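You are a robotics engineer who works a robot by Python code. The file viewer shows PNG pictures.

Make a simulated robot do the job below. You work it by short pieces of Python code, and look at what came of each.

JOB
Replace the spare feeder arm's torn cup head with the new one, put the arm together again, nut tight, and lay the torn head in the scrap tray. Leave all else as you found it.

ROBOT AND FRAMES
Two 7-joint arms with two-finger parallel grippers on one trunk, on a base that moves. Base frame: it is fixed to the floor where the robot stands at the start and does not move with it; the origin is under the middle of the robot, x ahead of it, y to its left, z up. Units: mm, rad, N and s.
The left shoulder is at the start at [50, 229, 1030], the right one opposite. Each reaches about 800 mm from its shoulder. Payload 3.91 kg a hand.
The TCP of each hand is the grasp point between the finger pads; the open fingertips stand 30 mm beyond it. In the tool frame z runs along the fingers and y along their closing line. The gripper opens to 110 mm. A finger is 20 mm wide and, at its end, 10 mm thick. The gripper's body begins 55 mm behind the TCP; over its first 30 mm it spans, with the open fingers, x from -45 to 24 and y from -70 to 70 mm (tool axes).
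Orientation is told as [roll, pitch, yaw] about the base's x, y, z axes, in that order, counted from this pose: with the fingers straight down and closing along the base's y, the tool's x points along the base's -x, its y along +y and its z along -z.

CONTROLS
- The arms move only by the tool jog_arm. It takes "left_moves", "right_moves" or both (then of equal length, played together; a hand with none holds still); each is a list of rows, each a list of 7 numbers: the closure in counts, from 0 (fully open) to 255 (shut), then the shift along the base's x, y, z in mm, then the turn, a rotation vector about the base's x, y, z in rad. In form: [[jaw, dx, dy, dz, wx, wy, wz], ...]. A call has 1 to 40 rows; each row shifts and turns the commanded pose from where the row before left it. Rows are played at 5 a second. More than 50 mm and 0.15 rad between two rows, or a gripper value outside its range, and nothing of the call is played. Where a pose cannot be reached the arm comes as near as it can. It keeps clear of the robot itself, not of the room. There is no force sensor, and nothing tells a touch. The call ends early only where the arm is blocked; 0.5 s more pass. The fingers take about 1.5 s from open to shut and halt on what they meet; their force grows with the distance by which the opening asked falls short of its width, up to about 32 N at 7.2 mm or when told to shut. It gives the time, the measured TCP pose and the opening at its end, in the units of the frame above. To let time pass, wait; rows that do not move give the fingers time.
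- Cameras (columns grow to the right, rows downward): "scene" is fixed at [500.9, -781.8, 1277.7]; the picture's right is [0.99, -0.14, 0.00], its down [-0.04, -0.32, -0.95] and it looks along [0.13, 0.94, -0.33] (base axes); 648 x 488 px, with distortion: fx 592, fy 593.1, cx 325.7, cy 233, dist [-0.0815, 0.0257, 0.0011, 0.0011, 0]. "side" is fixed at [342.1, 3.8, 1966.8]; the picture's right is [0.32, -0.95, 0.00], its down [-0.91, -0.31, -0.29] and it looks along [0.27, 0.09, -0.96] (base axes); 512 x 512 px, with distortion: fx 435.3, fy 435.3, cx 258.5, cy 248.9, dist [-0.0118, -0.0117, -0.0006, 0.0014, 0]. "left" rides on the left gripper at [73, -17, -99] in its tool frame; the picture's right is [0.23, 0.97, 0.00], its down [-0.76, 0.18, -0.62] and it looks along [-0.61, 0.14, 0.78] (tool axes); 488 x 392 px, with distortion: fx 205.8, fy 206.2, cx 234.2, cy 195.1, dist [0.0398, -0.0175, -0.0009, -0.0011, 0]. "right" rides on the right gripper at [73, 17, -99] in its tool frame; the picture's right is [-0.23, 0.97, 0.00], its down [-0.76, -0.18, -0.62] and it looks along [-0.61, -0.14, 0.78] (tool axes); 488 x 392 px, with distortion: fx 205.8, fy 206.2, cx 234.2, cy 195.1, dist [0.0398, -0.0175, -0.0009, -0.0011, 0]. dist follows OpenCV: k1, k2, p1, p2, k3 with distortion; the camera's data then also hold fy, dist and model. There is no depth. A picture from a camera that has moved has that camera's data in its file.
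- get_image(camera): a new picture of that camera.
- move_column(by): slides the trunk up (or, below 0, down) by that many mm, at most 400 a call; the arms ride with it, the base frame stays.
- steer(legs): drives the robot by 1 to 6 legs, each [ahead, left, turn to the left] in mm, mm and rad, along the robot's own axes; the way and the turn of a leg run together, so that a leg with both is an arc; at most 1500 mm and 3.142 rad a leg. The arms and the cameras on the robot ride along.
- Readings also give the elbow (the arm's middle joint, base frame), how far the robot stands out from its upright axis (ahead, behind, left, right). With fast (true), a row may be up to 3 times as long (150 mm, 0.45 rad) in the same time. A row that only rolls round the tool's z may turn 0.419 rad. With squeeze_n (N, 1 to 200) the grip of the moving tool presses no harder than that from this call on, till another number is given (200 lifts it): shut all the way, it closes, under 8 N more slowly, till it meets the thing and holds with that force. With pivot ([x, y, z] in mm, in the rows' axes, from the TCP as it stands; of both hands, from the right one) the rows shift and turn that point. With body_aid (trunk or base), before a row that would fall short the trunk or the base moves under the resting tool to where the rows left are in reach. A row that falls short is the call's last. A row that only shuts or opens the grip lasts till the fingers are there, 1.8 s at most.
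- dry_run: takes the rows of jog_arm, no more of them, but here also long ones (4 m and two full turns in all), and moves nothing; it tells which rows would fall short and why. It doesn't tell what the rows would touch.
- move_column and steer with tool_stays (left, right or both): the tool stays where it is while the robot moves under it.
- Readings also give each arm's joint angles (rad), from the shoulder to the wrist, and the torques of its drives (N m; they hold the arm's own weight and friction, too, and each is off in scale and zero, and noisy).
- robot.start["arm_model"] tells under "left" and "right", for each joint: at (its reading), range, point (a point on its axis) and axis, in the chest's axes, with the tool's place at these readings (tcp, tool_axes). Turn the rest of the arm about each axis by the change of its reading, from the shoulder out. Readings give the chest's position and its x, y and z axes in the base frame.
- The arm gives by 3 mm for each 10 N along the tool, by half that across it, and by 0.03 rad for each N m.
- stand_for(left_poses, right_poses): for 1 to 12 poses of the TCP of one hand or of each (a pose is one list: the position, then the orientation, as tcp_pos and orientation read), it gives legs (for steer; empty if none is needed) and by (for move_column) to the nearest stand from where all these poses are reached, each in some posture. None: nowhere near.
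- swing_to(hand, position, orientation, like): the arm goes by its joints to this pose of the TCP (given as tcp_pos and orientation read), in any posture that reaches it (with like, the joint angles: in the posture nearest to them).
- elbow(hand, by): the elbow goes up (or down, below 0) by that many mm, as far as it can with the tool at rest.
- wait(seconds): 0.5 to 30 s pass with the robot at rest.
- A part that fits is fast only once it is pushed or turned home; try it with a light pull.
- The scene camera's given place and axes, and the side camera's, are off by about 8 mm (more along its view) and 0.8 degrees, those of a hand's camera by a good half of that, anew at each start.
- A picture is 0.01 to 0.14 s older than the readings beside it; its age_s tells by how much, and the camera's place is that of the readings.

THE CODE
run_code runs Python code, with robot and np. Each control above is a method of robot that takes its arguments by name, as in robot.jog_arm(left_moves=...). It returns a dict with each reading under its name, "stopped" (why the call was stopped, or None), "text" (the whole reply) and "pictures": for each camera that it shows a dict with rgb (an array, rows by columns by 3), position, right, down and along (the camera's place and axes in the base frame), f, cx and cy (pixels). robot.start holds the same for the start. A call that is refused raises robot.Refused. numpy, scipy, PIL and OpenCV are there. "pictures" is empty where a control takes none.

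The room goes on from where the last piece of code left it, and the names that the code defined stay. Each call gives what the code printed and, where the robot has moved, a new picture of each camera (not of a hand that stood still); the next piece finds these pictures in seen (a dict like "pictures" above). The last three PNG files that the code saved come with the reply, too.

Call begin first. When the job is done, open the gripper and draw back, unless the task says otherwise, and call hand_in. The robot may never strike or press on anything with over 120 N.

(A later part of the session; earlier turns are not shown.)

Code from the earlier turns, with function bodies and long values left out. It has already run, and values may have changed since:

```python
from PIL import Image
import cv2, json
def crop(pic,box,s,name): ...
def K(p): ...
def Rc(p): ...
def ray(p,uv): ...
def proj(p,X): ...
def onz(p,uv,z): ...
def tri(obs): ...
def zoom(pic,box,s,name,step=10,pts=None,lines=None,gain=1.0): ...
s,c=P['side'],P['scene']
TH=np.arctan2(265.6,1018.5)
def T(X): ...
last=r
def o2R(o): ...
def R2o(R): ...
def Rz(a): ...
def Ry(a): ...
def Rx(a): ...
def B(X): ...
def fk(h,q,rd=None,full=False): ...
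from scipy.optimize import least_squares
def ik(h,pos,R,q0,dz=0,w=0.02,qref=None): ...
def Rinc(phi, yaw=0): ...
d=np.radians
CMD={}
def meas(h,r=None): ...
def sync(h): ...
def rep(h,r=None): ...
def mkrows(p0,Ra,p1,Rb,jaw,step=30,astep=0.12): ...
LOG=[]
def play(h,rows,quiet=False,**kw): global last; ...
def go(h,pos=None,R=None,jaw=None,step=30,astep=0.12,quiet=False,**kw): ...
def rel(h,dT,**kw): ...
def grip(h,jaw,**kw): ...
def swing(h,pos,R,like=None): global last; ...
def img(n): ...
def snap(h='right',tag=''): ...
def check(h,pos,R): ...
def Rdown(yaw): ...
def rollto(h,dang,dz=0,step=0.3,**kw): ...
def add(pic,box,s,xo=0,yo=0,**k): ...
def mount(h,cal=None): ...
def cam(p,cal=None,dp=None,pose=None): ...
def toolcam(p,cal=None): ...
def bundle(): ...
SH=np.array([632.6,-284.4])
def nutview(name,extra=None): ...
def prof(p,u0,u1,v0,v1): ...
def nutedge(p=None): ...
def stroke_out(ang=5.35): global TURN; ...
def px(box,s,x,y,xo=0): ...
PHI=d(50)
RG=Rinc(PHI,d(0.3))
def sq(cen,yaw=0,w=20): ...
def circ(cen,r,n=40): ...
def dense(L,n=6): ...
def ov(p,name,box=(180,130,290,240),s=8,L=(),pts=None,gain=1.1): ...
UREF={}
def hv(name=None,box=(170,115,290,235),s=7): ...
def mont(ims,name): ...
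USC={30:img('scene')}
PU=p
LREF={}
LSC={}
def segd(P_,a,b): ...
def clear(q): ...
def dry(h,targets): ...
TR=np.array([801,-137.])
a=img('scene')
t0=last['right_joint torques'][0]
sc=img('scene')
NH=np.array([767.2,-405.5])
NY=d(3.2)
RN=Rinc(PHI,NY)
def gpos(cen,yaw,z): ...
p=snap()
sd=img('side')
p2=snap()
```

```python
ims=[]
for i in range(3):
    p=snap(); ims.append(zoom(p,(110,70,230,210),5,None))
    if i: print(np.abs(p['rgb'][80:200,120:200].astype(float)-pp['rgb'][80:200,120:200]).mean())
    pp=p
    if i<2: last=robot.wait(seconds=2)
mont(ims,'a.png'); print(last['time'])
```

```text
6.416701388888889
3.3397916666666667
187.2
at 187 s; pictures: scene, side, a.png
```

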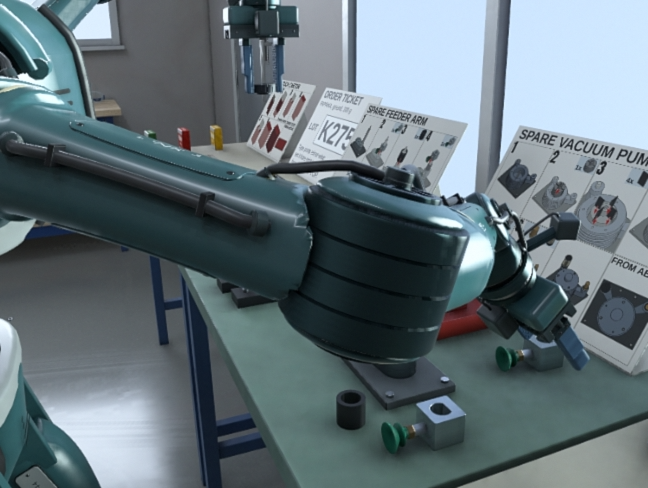

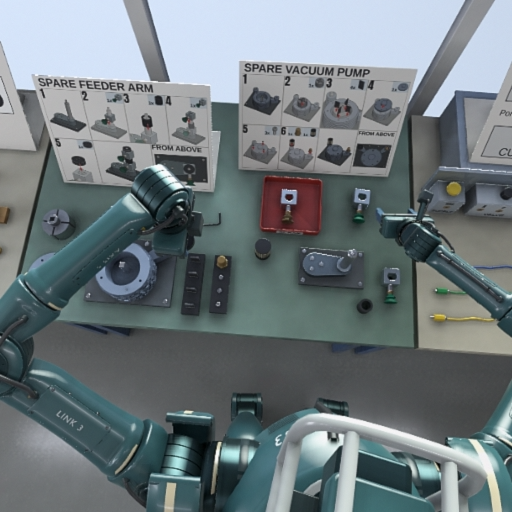

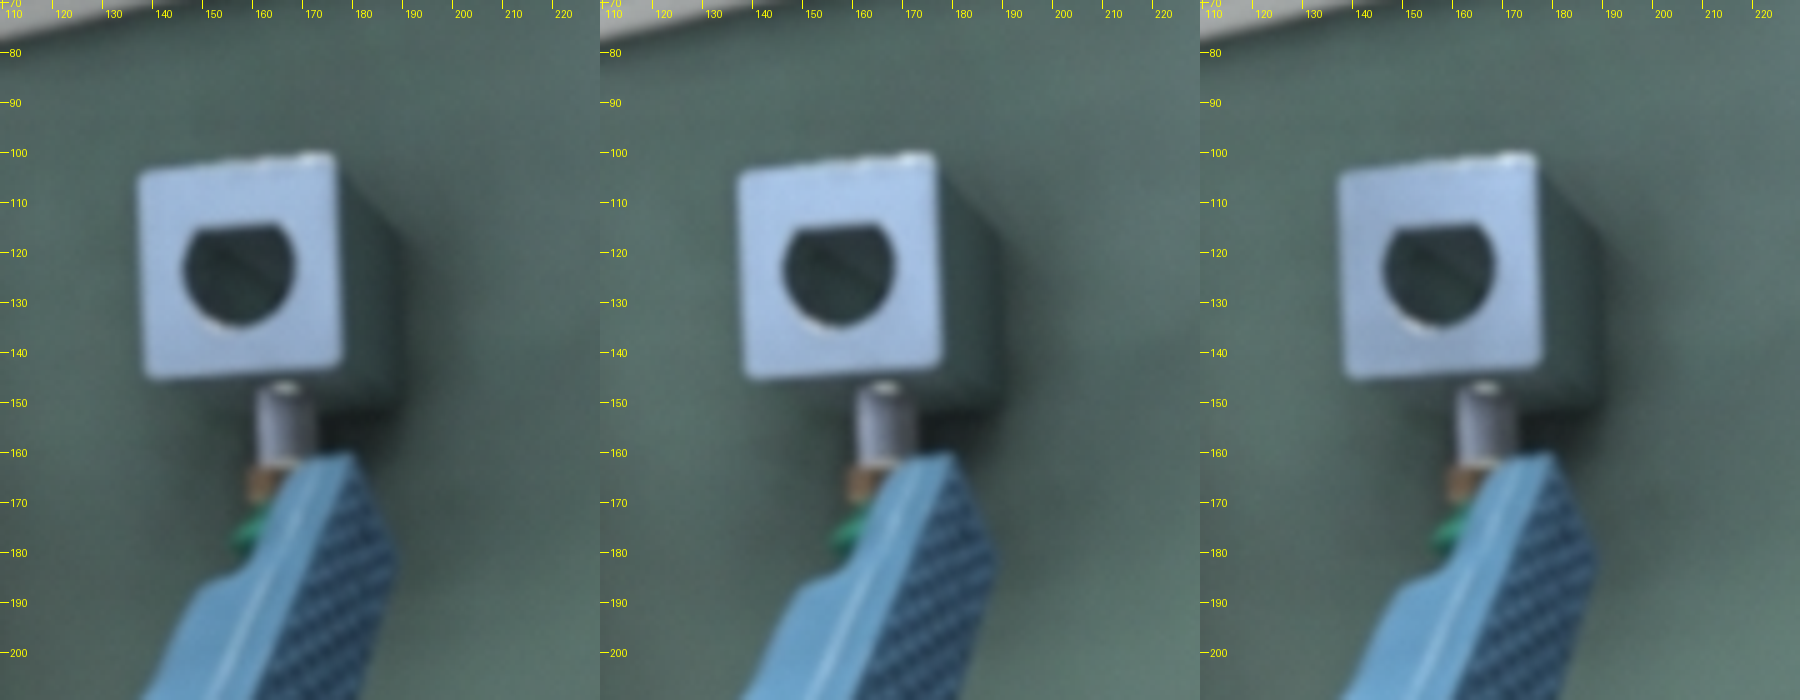

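```python
def fitsq(p,uvs,z):
    # uvs order: FL,FR,BR,BL
    X=np.array([T(onz(cam(p),uv,z)) for uv in uvs])[:,:2]; cen=X.mean(0); M=np.array([(-1,1),(-1,-1),(1,-1),(1,1)])*20.
    Y=X-cen; a=np.arctan2((M[:,0]*Y[:,1]-M[:,1]*Y[:,0]).sum(),(M*Y).sum()); sc=np.sqrt((Y**2).sum()/(M**2).sum())
    return cen,a,sc
NH,NY,scl=fitsq(p,[px((110,70),5,*xy) for xy in((145,380),(344,366),(335,152),(136,174))],884.3); print(NH,np.degrees(NY),scl)
RN=Rinc(PHI,NY)
for q0 in (last['right_joint angles'],[1.5,0.3,-2.2,1.0,1.0,-0.6,-1.8],[1.7,0.0,-2.5,1.0,1.2,-0.6,-1.6]):
    q,e=ik('right',gpos(NH,NY,882.3),RN,q0); pts=fk('right',q,full=True)[2]; print(q,round(e,1),T(pts[3]),T(pts[5]),clear(q))
```

```text
[ 830.04 -333.89] -4.7210083115308725 1.002793749630816
[ 1.2   0.29 -1.59  0.96  0.68 -0.85 -2.01] 0.0 [ 468.83 -494.36 1121.73] [ 697.37 -322.99 1027.88] (72, 76)
[ 1.46  0.2  -2.18  0.96  1.01 -0.64 -1.74] 0.0 [ 490.7  -472.75 1186.79] [ 697.39 -322.98 1027.88] (73, 76)
[ 1.57  0.09 -2.52  0.96  1.21 -0.49 -1.6 ] 0.0 [ 497.07 -442.07 1217.86] [ 697.39 -322.97 1027.88] (73, 76)
at 187 s; pictures: none, as the robot has not moved
```

```python
go('right',CMD['right'][0]+[0,0,40])
go('right',gpos(NH,NY,985),RN)
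go('right',gpos(NH,NY,950),RN,step=15)
print(clear(last['right_joint angles']))
pts=fk('right',last['right_joint angles'],full=True)[2]
sd=img('side');sd['h']='side'; sc=img('scene'); sc['h']='scene'
w=T(pts[5]); e=T(pts[3])
ov(sd,'b.png',box=(320,170,480,330),s=6,L=[circ(w,40),circ(w+(e-w)*.25,40),np.array([pts[3],pts[5]])],pts=[B([*SH,1018.4])])
ov(sc,'c.png',box=(330,140,600,400),s=4,L=[np.array([pts[3],pts[5]])],pts=[B([*SH,1018.4]),pts[5]-[0,0,40]])
p=snap(); ov(p,'a.png',L=[sq([*NH,884.3],NY)])
```

```text
t=188.0 right T=[ 755.11 -403.91  985.3 ] err=[-1.1  2.2  0.3] rot(deg)=[-0.    0.01 -0.08] gap=71.2 q=[ 1.38  0.74 -1.6   1.59  0.83 -0.97 -2.12] stop=None
t=189.2 right T=[ 819.55 -333.18  985.6 ] err=[ 0.47 -0.2   0.6 ] rot(deg)=[-0.22  0.03 -0.13] gap=71.2 q=[ 1.39  0.38 -1.58  1.18  0.83 -1.04 -2.05] stop=None
t=190.2 right T=[ 819.65 -332.8   951.  ] err=[0.57 0.19 1.  ] rot(deg)=[-0.18 -0.09  0.08] gap=71.2 q=[ 1.33  0.36 -1.59  1.13  0.78 -0.98 -2.02] stop=None
(109, 109)
at 190 s; pictures: scene, right, side, b.png, c.png, a.png
```

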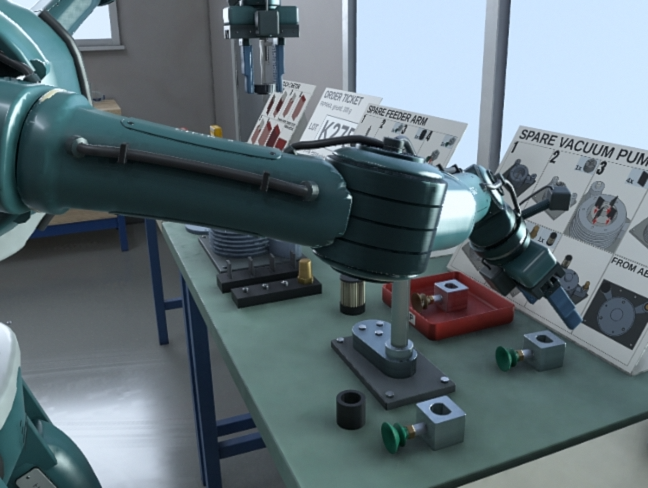

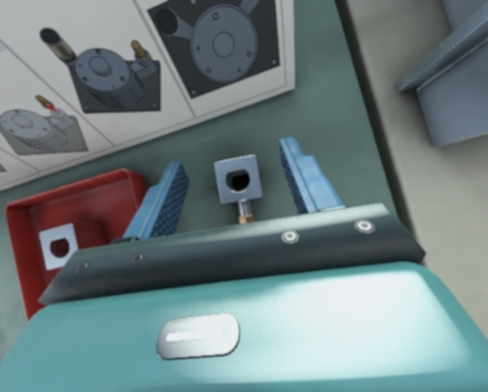

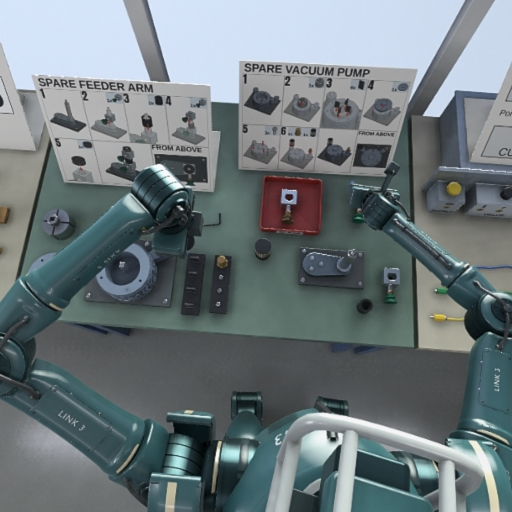

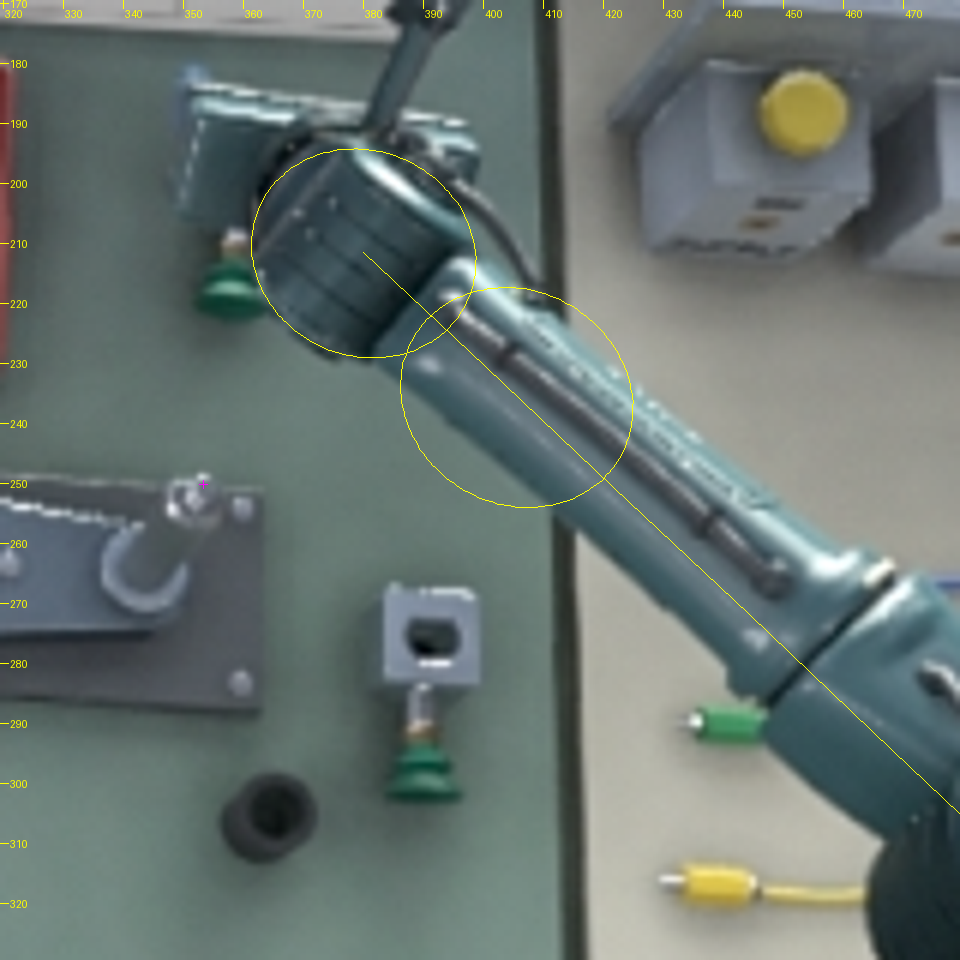

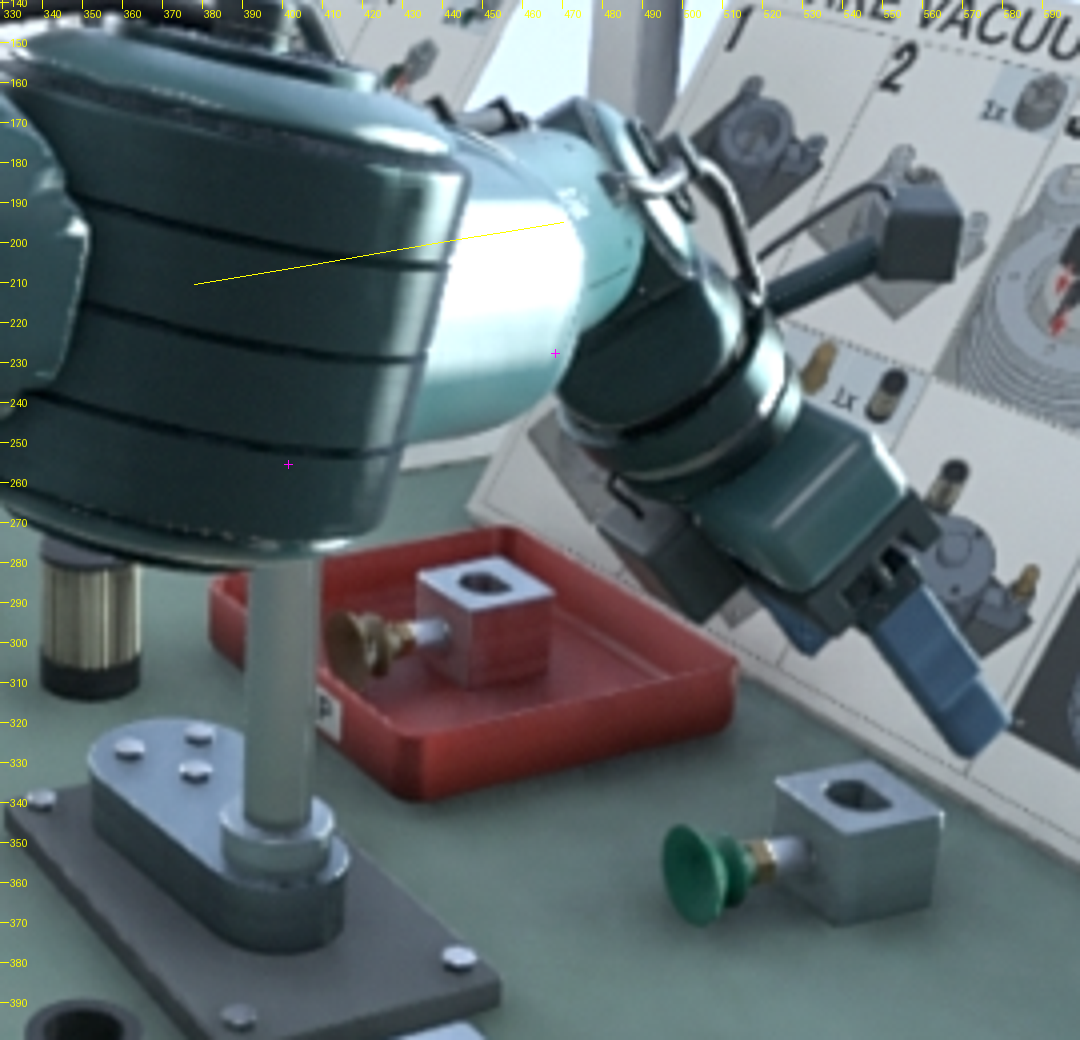

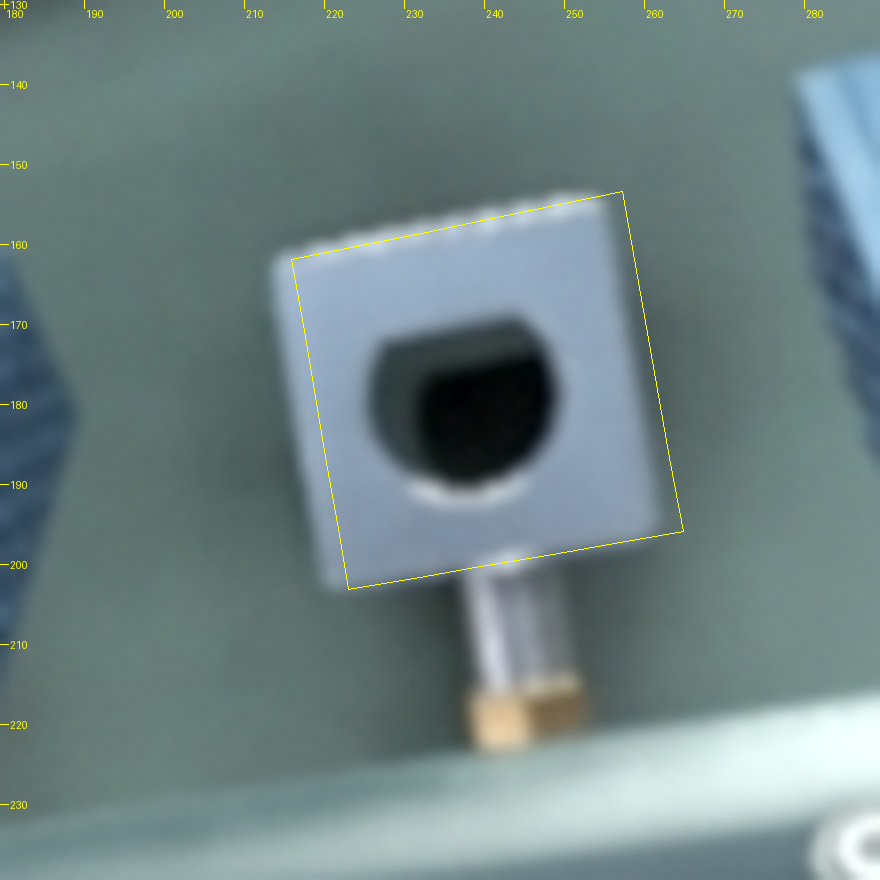

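```python
from scipy.ndimage import map_coordinates, gaussian_filter
def lev(p): return cam(p,pose=(np.zeros(3),Rinc(PHI)))
def rect(p,z=2,cen=(11,0),half=30,res=0.1,C=None):
    g=np.arange(-half,half+1e-6,res); U,Vv=np.meshgrid(cen[0]-g,cen[1]-g,indexing='ij')
    X=np.c_[U.ravel(),Vv.ravel(),np.full(U.size,z)]@Rz(TH).T
    uv=proj(C or lev(p),X).astype(np.float32).reshape(*U.shape,2)
    return cv2.remap(p['rgb'],uv[...,0],uv[...,1],cv2.INTER_CUBIC)
def edgepts(p,pts,nrm,z,rng=2.5,sign=0):
    C=lev(p); g=p['rgb'].astype(float)[...,2]; ts=np.arange(-rng-.6,rng+.61,.1); out=[]
    for a,n in zip(pts,nrm):
        X=np.c_[a[None]+ts[:,None]*n[None],np.full(len(ts),z)]@Rz(TH).T; uv=proj(C,X)
        pr=map_coordinates(g,[uv[:,1],uv[:,0]],order=3,prefilter=False); dg=pr[12:]-pr[:-12]; dg=np.abs(dg) if sign==0 else dg*sign
        k=dg.argmax(); out.append((*(a+ts[6+k]*n),dg[k]))
    return np.array(out)
def headfit(p,z=2,x0=(11,0,0),show=False):
    x=np.array([*x0,11.2,7.0,20.])
    for it in range(2):
        cx,cy,a,r,fl,w=x; M=Rz(a)[:2,:2]
        an=np.radians(np.arange(62,299,6)); n1=np.c_[np.cos(an),np.sin(an)]@M.T; e1=edgepts(p,x[:2]+r*n1,n1,z,sign=1)
        t=np.linspace(-6,6,13); n2=np.tile(M[:,0],(13,1)); e2=edgepts(p,x[:2]+np.c_[np.full(13,fl),t]@M.T,n2,z,sign=1)
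        t=np.linspace(-17,17,18); n3=np.tile(M[:,0],(18,1)); e3=edgepts(p,x[:2]+np.c_[np.full(18,w),t]@M.T,n3,z,sign=-1)
        def f(x):
            cx,cy,a,r,fl,w=x; M=Rz(a)[:2,:2]
            return np.r_[np.linalg.norm(e1[:,:2]-x[:2],axis=1)-r,(e2[:,:2]-x[:2])@M[:,0]-fl,(e3[:,:2]-x[:2])@M[:,0]-w]
        x=least_squares(f,x,loss='soft_l1',f_scale=.15).x
    print('head: cen',x[:2],'yaw',np.degrees(x[2]).round(2),'r',x[3].round(2),'flat at',(x[0]+x[4]).round(2),'back at',(x[0]+x[5]).round(2),'rms',np.sqrt((f(x)**2).mean()).round(2)); return x
for p in (UREF[30],UREF[36],UREF[42],UREF[60],LREF[98],LREF[104],LREF[110],LREF[128],PU): headfit(p)
NH=NH+Rz(NY)[:2,:2]@np.array([0,2.2])
go('right',gpos(NH,NY,900),RN,step=12); print(clear(last['right_joint angles']),last['right_joint torques'])
go('right',gpos(NH,NY,882.8),RN,step=5); print(clear(last['right_joint angles']),last['right_joint torques'])
p=snap(); x=headfit(p)
mont([Image.fromarray(rect(q)) for q in (LREF[110],p)],'a.png')
```

```text
head: cen [10.39  0.23] yaw 0.26 r 11.39 flat at 18.16 back at 30.42 rms 0.1
head: cen [10.39  0.22] yaw 0.24 r 11.38 flat at 18.17 back at 30.43 rms 0.09
head: cen [10.43  0.26] yaw 0.14 r 11.41 flat at 18.16 back at 30.44 rms 0.09
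head: cen [10.39  0.21] yaw 0.11 r 11.41 flat at 18.16 back at 30.46 rms 0.14
head: cen [10.46  0.23] yaw 0.01 r 11.38 flat at 18.24 back at 30.54 rms 0.1
head: cen [10.41  0.27] yaw 0.07 r 11.35 flat at 18.25 back at 30.55 rms 0.14
head: cen [10.47  0.26] yaw 0.03 r 11.4 flat at 18.25 back at 30.56 rms 0.1
head: cen [10.45  0.23] yaw -0.05 r 11.43 flat at 18.26 back at 30.58 rms 0.12
head: cen [10.61  0.38] yaw 0.28 r 11.45 flat at 18.51 back at 30.76 rms 0.1
t=191.7 right T=[ 820.42 -330.62  898.5 ] err=[ 1.17  0.17 -1.5 ] rot(deg)=[-0.18 -0.09  0.08] gap=71.2 q=[ 1.25  0.3  -1.61  1.02  0.72 -0.89 -2.  ] stop=None
(77, 80) [20.12, -0.34, 5.45, 0.69, -0.4, 0.33, -0.07]
t=192.8 right T=[ 819.79 -330.25  882.  ] err=[ 0.54  0.54 -0.8 ] rot(deg)=[-0.18 -0.09  0.08] gap=71.2 q=[ 1.22  0.29 -1.62  0.98  0.7  -0.86 -1.99] stop=None
(71, 75) [20.72, -0.84, 5.33, 0.61, -0.41, 0.41, -0.08]
head: cen [11.81 -0.47] yaw -0.16 r 11.32 flat at 19.61 back at 31.63 rms 0.08
at 193 s; pictures: scene, right, side, a.png
```

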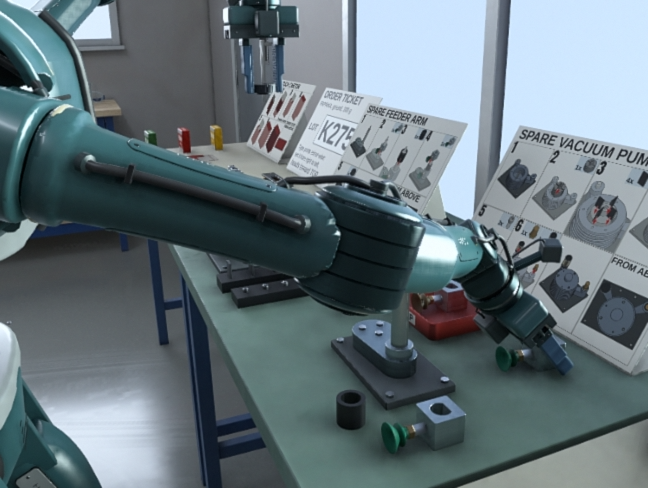

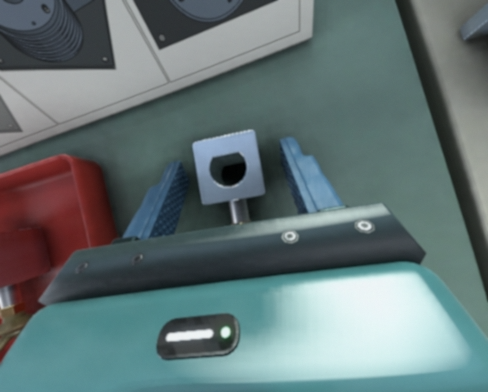

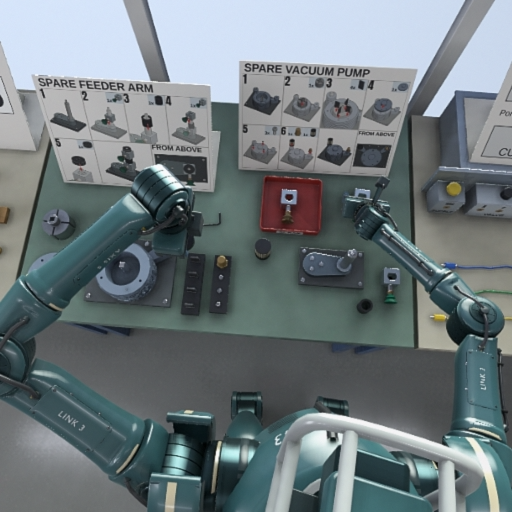

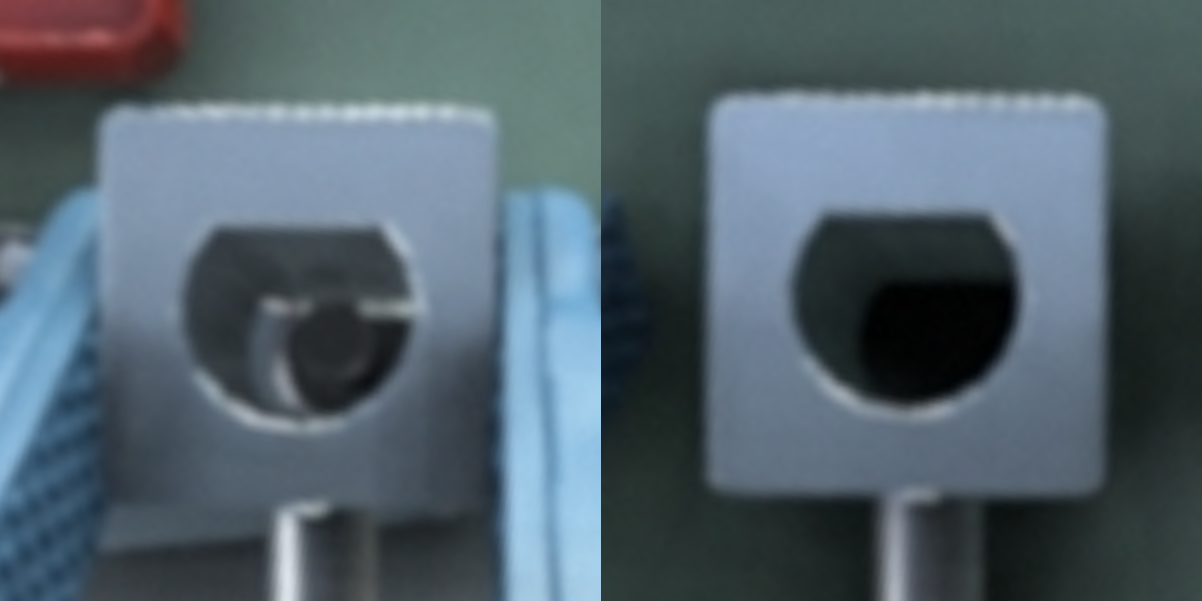

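```python
go('right',CMD['right'][0]+Rz(TH+NY)@np.array([1.3,-0.7,-0.4]),step=4)
headfit(snap())
grip('right',255); headfit(snap())
rel('right',[0,0,20],step=7); headfit(snap())
go('right',gpos(NH,NY,1085),RN)
go('right',B([SH[0]-11,SH[1],1085]),RG)
go('right',B([SH[0]-11,SH[1],1061]),RG,step=8)
p=snap(); x=headfit(p); sc=img('scene')
mont([Image.fromarray(rect(q)) for q in (LREF[128],p,UREF[60])],'a.png')
mont([zoom(q,(350,220,440,330),6,None,gain=1.2) for q in(LSC[128],sc,USC[60])],'b.png')
```

```text
t=193.3 right T=[ 820.27 -331.2   880.5 ] err=[-0.22  0.4  -1.9 ] rot(deg)=[-0.1  -0.1   0.03] gap=71.2 q=[ 1.22  0.28 -1.62  0.97  0.7  -0.85 -2.  ] stop=None
head: cen [11.23  0.45] yaw -0.28 r 11.44 flat at 19.16 back at 31.31 rms 0.08
t=194.3 right T=[ 820.3  -331.11  880.6 ] err=[-0.2   0.49 -1.8 ] rot(deg)=[-0.1  -0.1   0.03] gap=40.2 q=[ 1.22  0.28 -1.62  0.96  0.7  -0.85 -2.  ] stop=None
head: cen [10.63  0.36] yaw -0.17 r 11.42 flat at 18.57 back at 30.71 rms 0.11
t=195.3 right T=[ 820.96 -330.55  902.5 ] err=[0.46 1.05 0.1 ] rot(deg)=[-0.1  -0.1   0.15] gap=40.2 q=[ 1.25  0.31 -1.6   1.02  0.72 -0.9  -2.  ] stop=None
head: cen [10.62  0.32] yaw -0.17 r 11.49 flat at 18.6 back at 30.71 rms 0.14
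t=197.1 right T=[ 818.91 -328.88 1084.2 ] err=[-0.34  1.91 -0.8 ] rot(deg)=[-0.04  0.01  0.01] gap=40.2 q=[ 1.53  0.39 -1.49  1.23  0.93 -1.21 -2.13] stop=None
t=198.9 right T=[ 622.14 -282.94 1085.3 ] err=[0.54 1.46 0.3 ] rot(deg)=[-0.22 -0.11 -0.34] gap=40.2 q=[ 1.53  0.58 -1.53  2.08  0.86 -1.55 -1.65] stop=None
t=199.8 right T=[ 621.55 -283.62 1060.5 ] err=[-0.05  0.78 -0.5 ] rot(deg)=[-0.26  0.12  0.02] gap=40.2 q=[ 1.49  0.58 -1.57  2.08  0.8  -1.51 -1.64] stop=None
head: cen [10.58  0.36] yaw -0.28 r 11.44 flat at 18.47 back at 30.83 rms 0.39
at 200 s; pictures: scene, right, side, a.png, b.png
```

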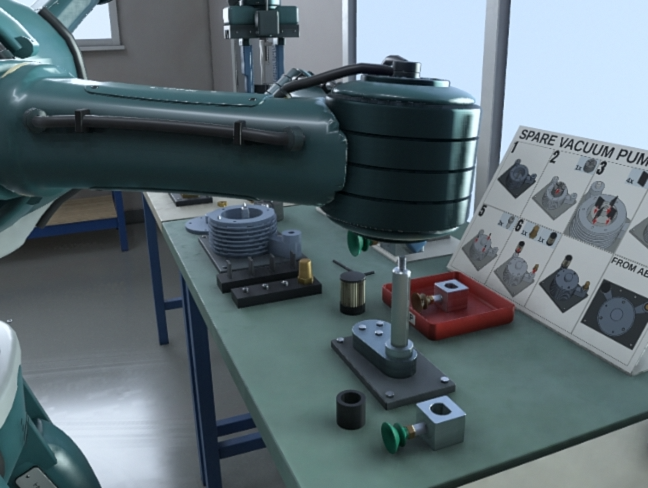

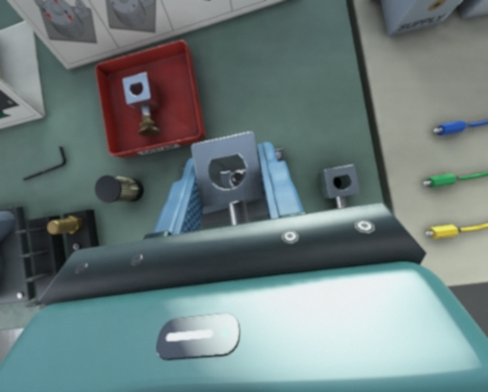

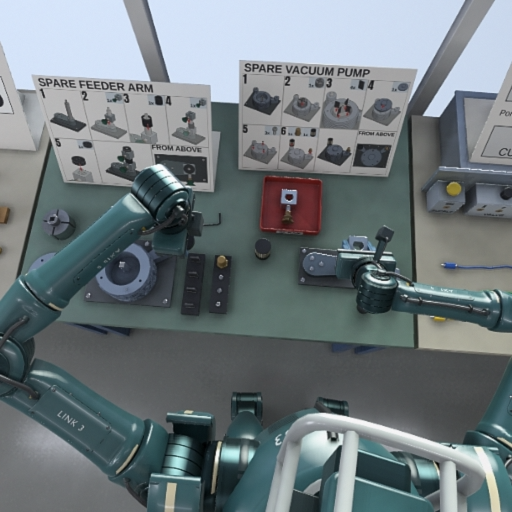

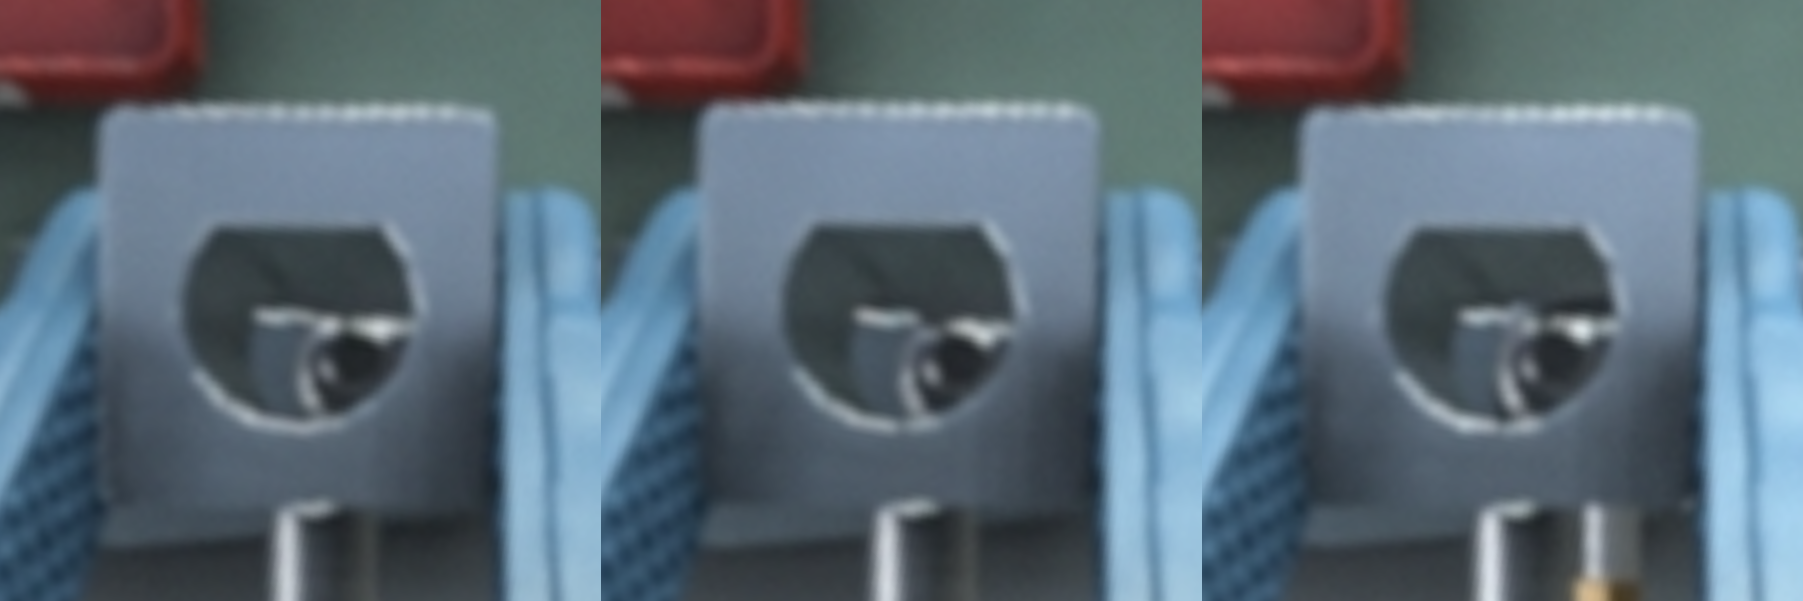

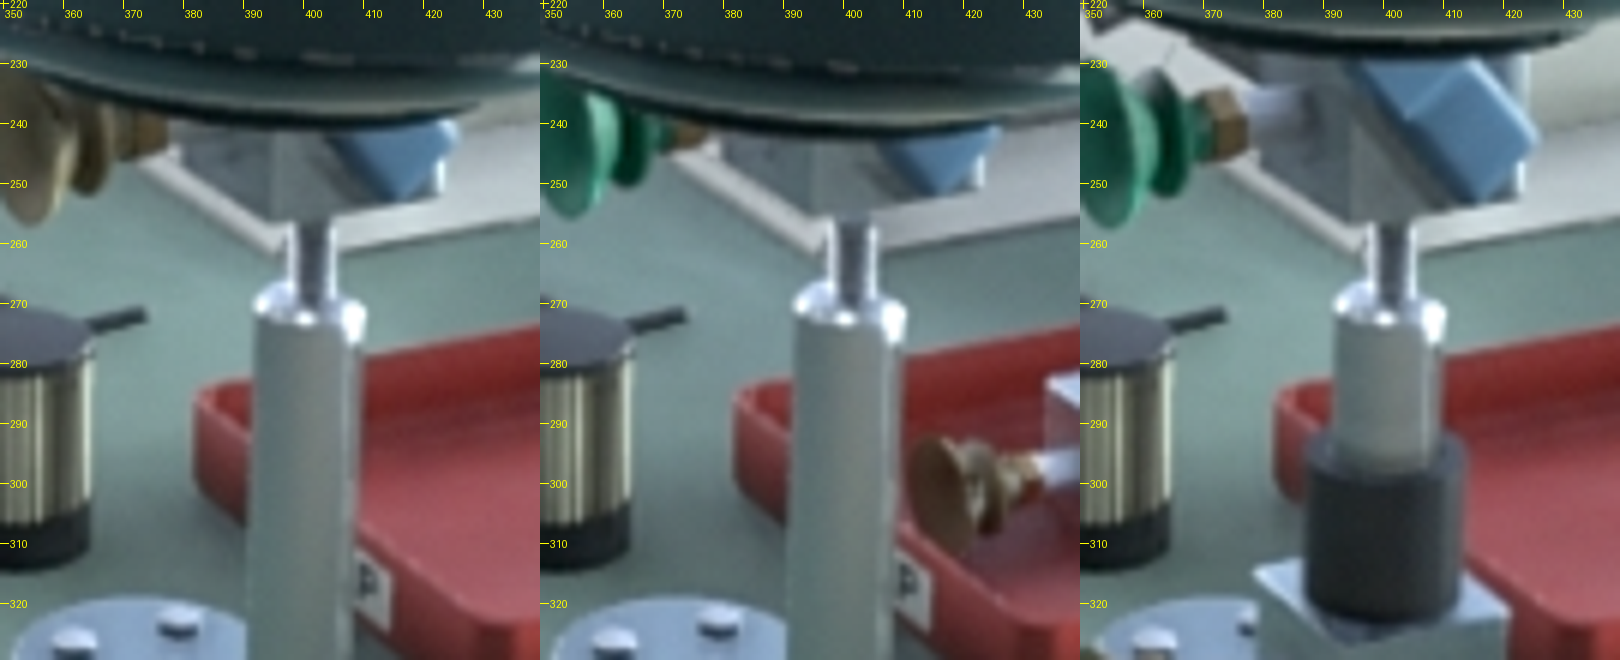

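```python
def descend(h,zs,drop=3.0,base=None,step=2.5):
    for z in zs:
        p0=CMD[h][0].copy(); p0[2]=z
        go(h,p0,step=step,quiet=True); tq=last[h+'_joint torques']
        print(z,'meas',T(meas(h)[0]),'tq',tq)
        if base is None: base=tq[0]
        if tq[0]<base-drop: print('contact'); return False
    return True
go('right',CMD['right'][0]+B([-0.15,-0.1,0]),quiet=True)
ok=descend('right',[1050,1043]); p1=snap()
ok=descend('right',[1041,1039,1037.5,1036,1034.5,1033,1031]); p2=snap()
mont([Image.fromarray(rect(q)) for q in (LREF[110],p1,p2)],'a.png'); headfit(p2)
```

```text
1050 meas [ 623.2  -283.63 1049.1 ] tq [15.97, 0.33, 7.11, 0.58, -0.66, 0.15, -0.11]
1043 meas [ 622.61 -284.31 1044.2 ] tq [16.01, 0.07, 6.96, 0.4, -0.64, 0.16, -0.09]
1041 meas [ 623.32 -283.56 1041.8 ] tq [15.96, -0.61, 6.92, 0.13, -0.67, 0.1, -0.08]
1039 meas [ 623.21 -284.36 1039.5 ] tq [15.82, -0.33, 6.9, 0.78, -0.67, -0.06, -0.08]
1037.5 meas [ 622.03 -283.33 1038.4 ] tq [15.97, -0.63, 7.03, 0.13, -0.64, 0.13, -0.08]
1036 meas [ 622.17 -283.99 1037.  ] tq [15.77, -0.86, 6.91, 0.21, -0.65, 0.09, -0.1]
1034.5 meas [ 621.26 -282.72 1035.1 ] tq [15.84, -0.93, 7.0, 0.73, -0.64, -0.08, -0.09]
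1033 meas [ 621.19 -282.59 1035.  ] tq [15.75, -1.02, 6.73, 0.03, -0.67, 0.14, -0.12]
1031 meas [ 622.22 -283.79 1030.7 ] tq [15.79, -0.74, 7.02, 0.31, -0.57, 0.3, -0.1]
head: cen [10.62  0.29] yaw -0.19 r 11.44 flat at 18.43 back at 30.79 rms 0.1
at 206 s; pictures: scene, right, side, a.png
```

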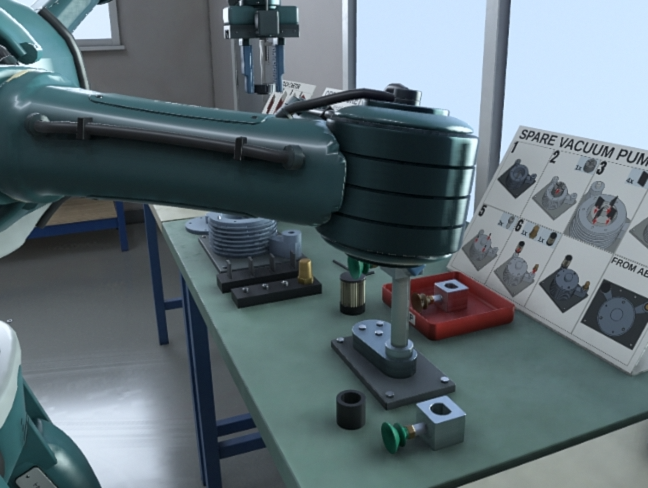

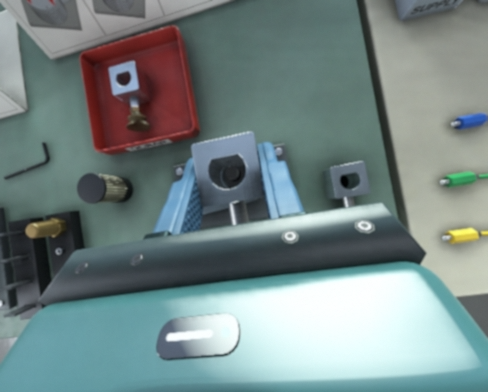

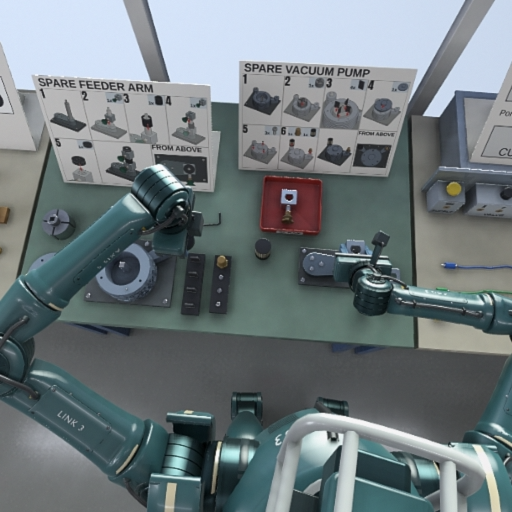

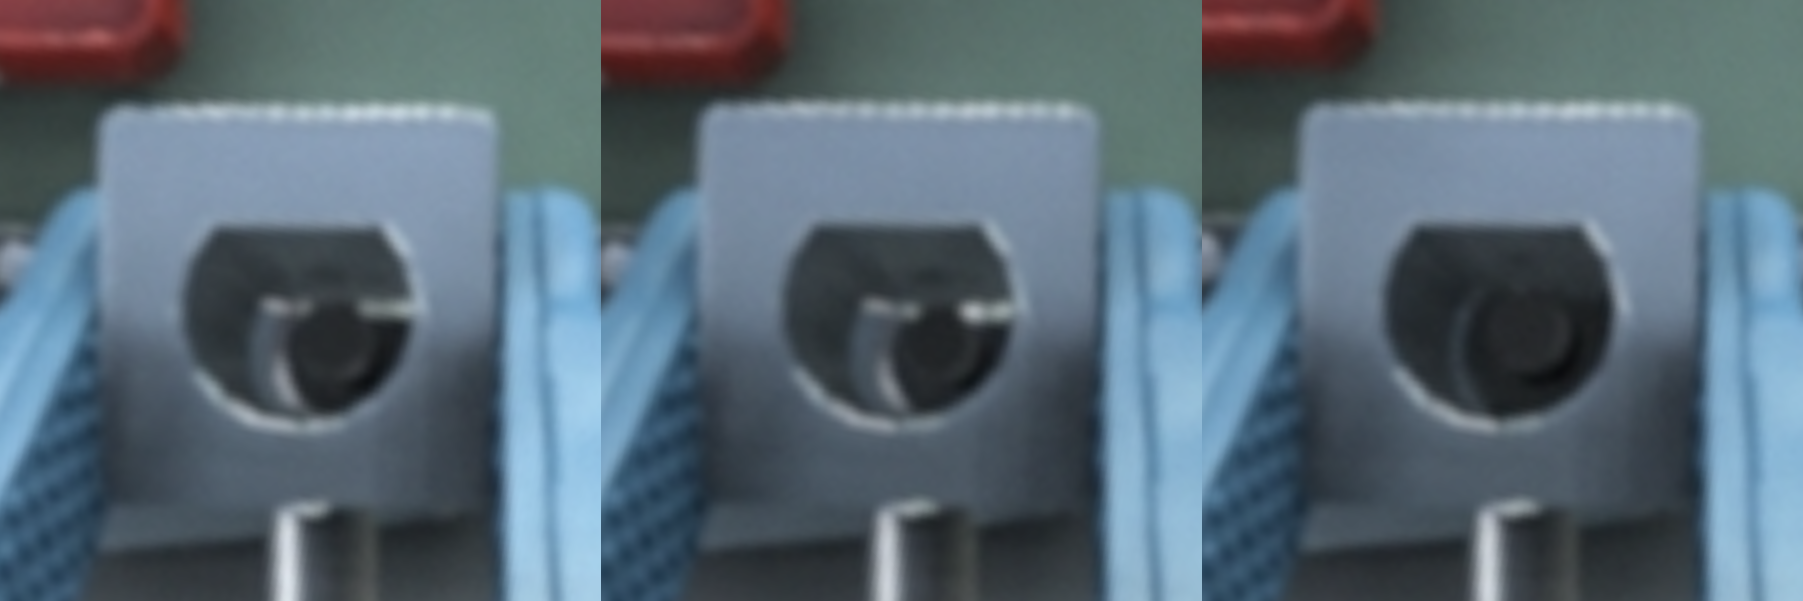

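```python
ok=descend('right',[1025,1017,1008,998,988,978,968,958,948,940,936,934,932.5,931],step=4)
p=snap(); sc=img('scene')
mont([zoom(q,(170,115,290,235),5,None,gain=1.15) for q in (LREF[0],p)],'a.png')
mont([zoom(q,(330,300,450,400),6,None,gain=1.2) for q in(LSC[0],sc)],'b.png')
```

```text
1025 meas [ 622.9  -284.38 1025.  ] tq [15.7, -0.16, 6.97, 0.49, -0.46, 0.32, -0.13]
1017 meas [ 622.08 -283.96 1016.9 ] tq [15.71, -1.03, 7.1, 1.03, -0.49, 0.44, -0.08]
1008 meas [ 622.62 -283.07 1009.1 ] tq [15.31, -2.25, 6.67, 1.74, -0.52, 0.51, -0.09]
998 meas [ 621.93 -284.13  997.9 ] tq [14.81, -1.35, 6.51, 2.13, -0.26, 0.55, -0.13]
988 meas [ 621.31 -283.35  988.6 ] tq [14.99, -1.95, 6.34, 2.07, -0.3, 0.35, -0.11]
978 meas [ 622.14 -284.5   978.6 ] tq [15.32, -2.52, 6.76, 2.23, -0.43, 0.69, -0.12]
968 meas [ 622.79 -283.22  969.2 ] tq [15.62, -1.8, 6.98, 1.69, -0.63, 0.48, -0.11]
958 meas [ 621.66 -283.96  959.  ] tq [16.0, -0.86, 6.83, 1.23, -0.6, 0.19, -0.12]
948 meas [ 621.13 -284.44  948.7 ] tq [14.88, -1.58, 6.43, 2.18, -0.33, 0.35, -0.13]
940 meas [ 622.16 -283.26  942.7 ] tq [15.6, -1.3, 6.8, 1.64, -0.59, 0.3, -0.08]
936 meas [ 621.88 -284.32  937.7 ] tq [15.21, -1.39, 6.64, 2.23, -0.39, 0.36, -0.13]
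934 meas [ 621.95 -284.45  935.5 ] tq [15.54, -1.22, 6.76, 1.59, -0.63, 0.02, -0.1]
932.5 meas [ 621.45 -283.59  932.9 ] tq [15.21, -1.54, 6.55, 2.19, -0.46, 0.24, -0.13]
931 meas [ 622.43 -283.02  932.2 ] tq [15.64, -2.11, 6.79, 2.07, -0.65, 0.37, -0.06]
at 217 s; pictures: scene, right, side, a.png, b.png
```

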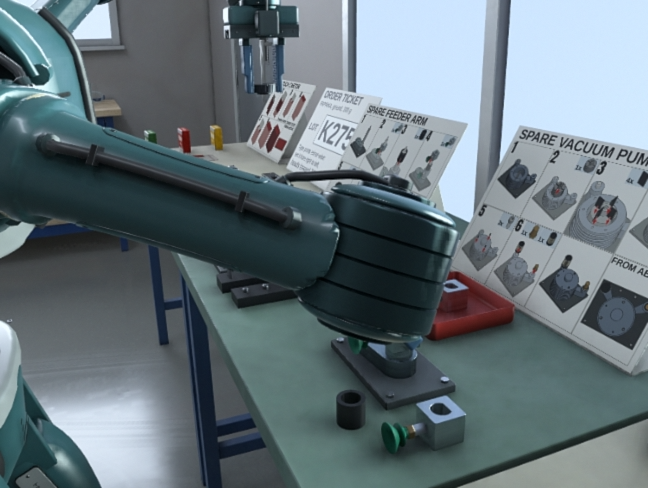

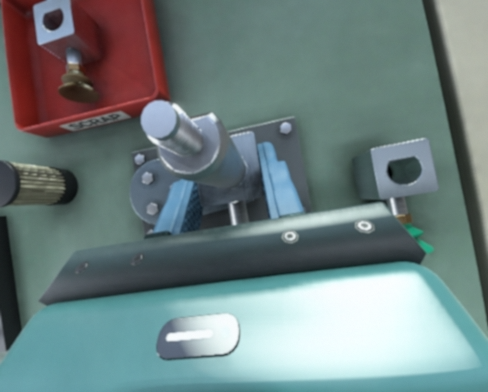

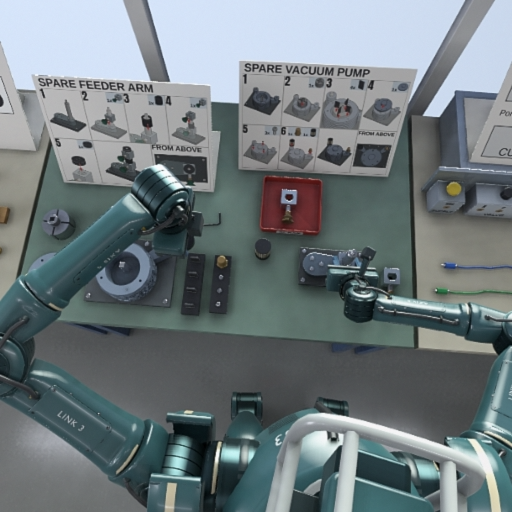

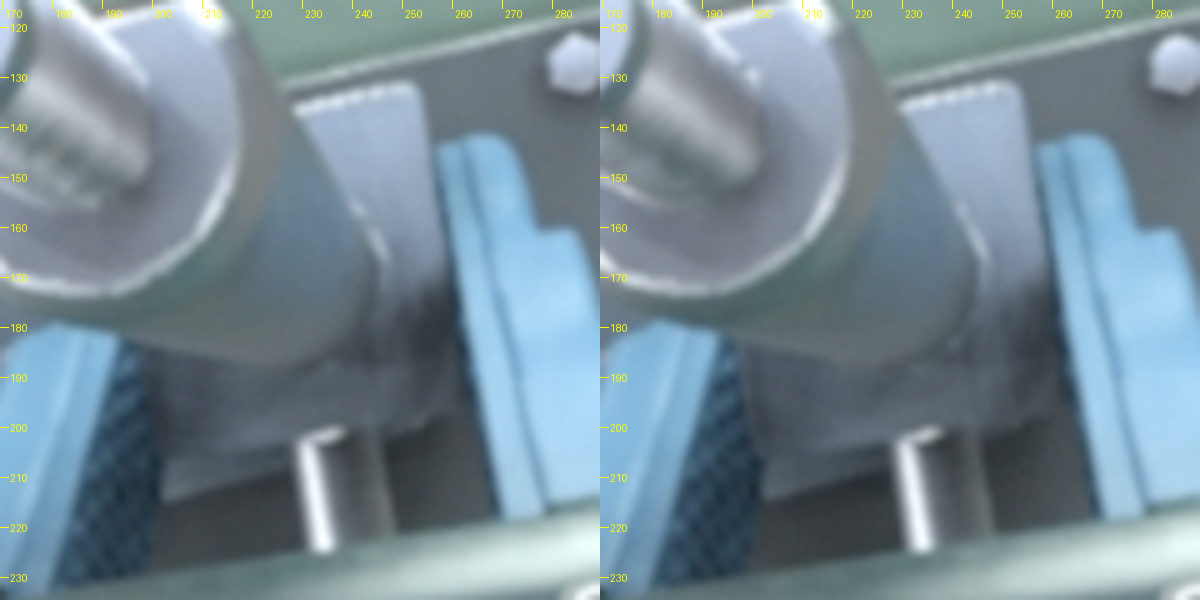

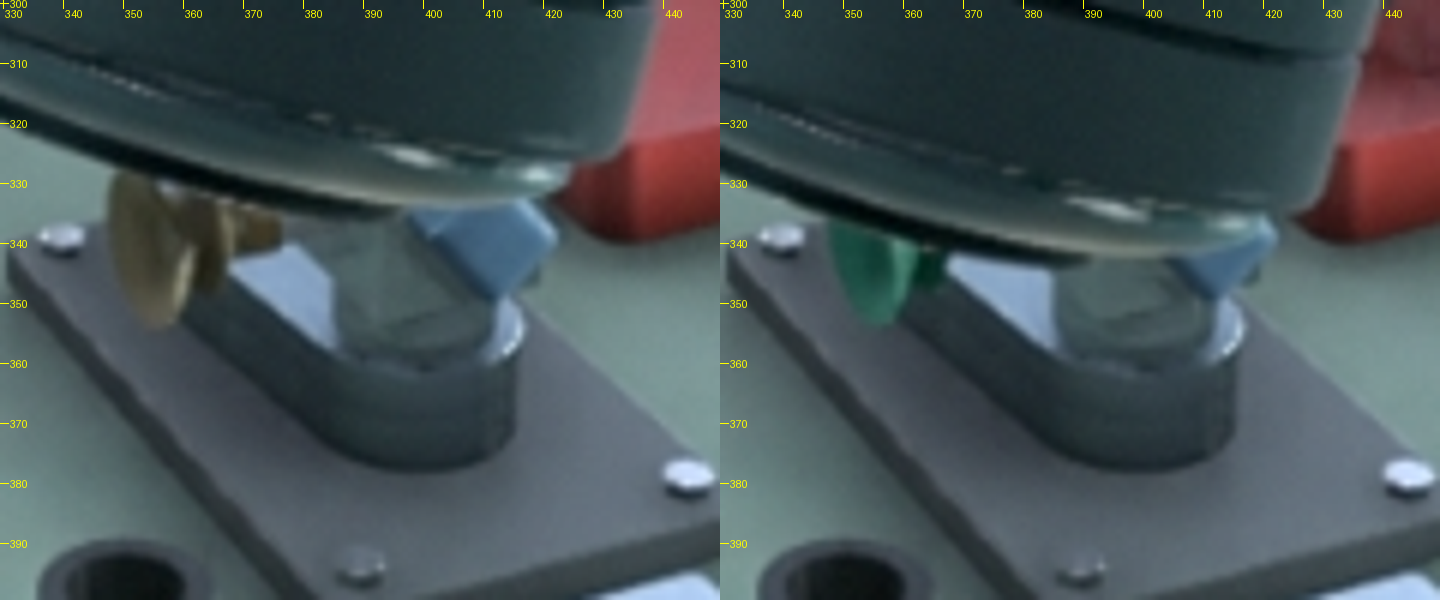

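```python
ok=descend('right',[930,929,928,927],base=15.4,drop=3.0)
p=snap(); sc=img('scene')
mont([zoom(q,(330,300,450,400),6,None,gain=1.2) for q in(LSC[0],sc)],'b.png')
print(ok)
```

```text
930 meas [ 622.11 -283.04  932.  ] tq [13.96, -1.53, 5.94, 2.04, -0.33, 0.72, -0.1]
929 meas [ 622.11 -283.04  932.  ] tq [12.8, -0.82, 5.35, 1.13, -0.2, 0.66, -0.17]
928 meas [ 622.11 -283.04  932.  ] tq [11.91, -1.64, 4.54, 0.82, -0.1, 0.65, -0.15]
contact
False
at 218 s; pictures: scene, side, b.png
```

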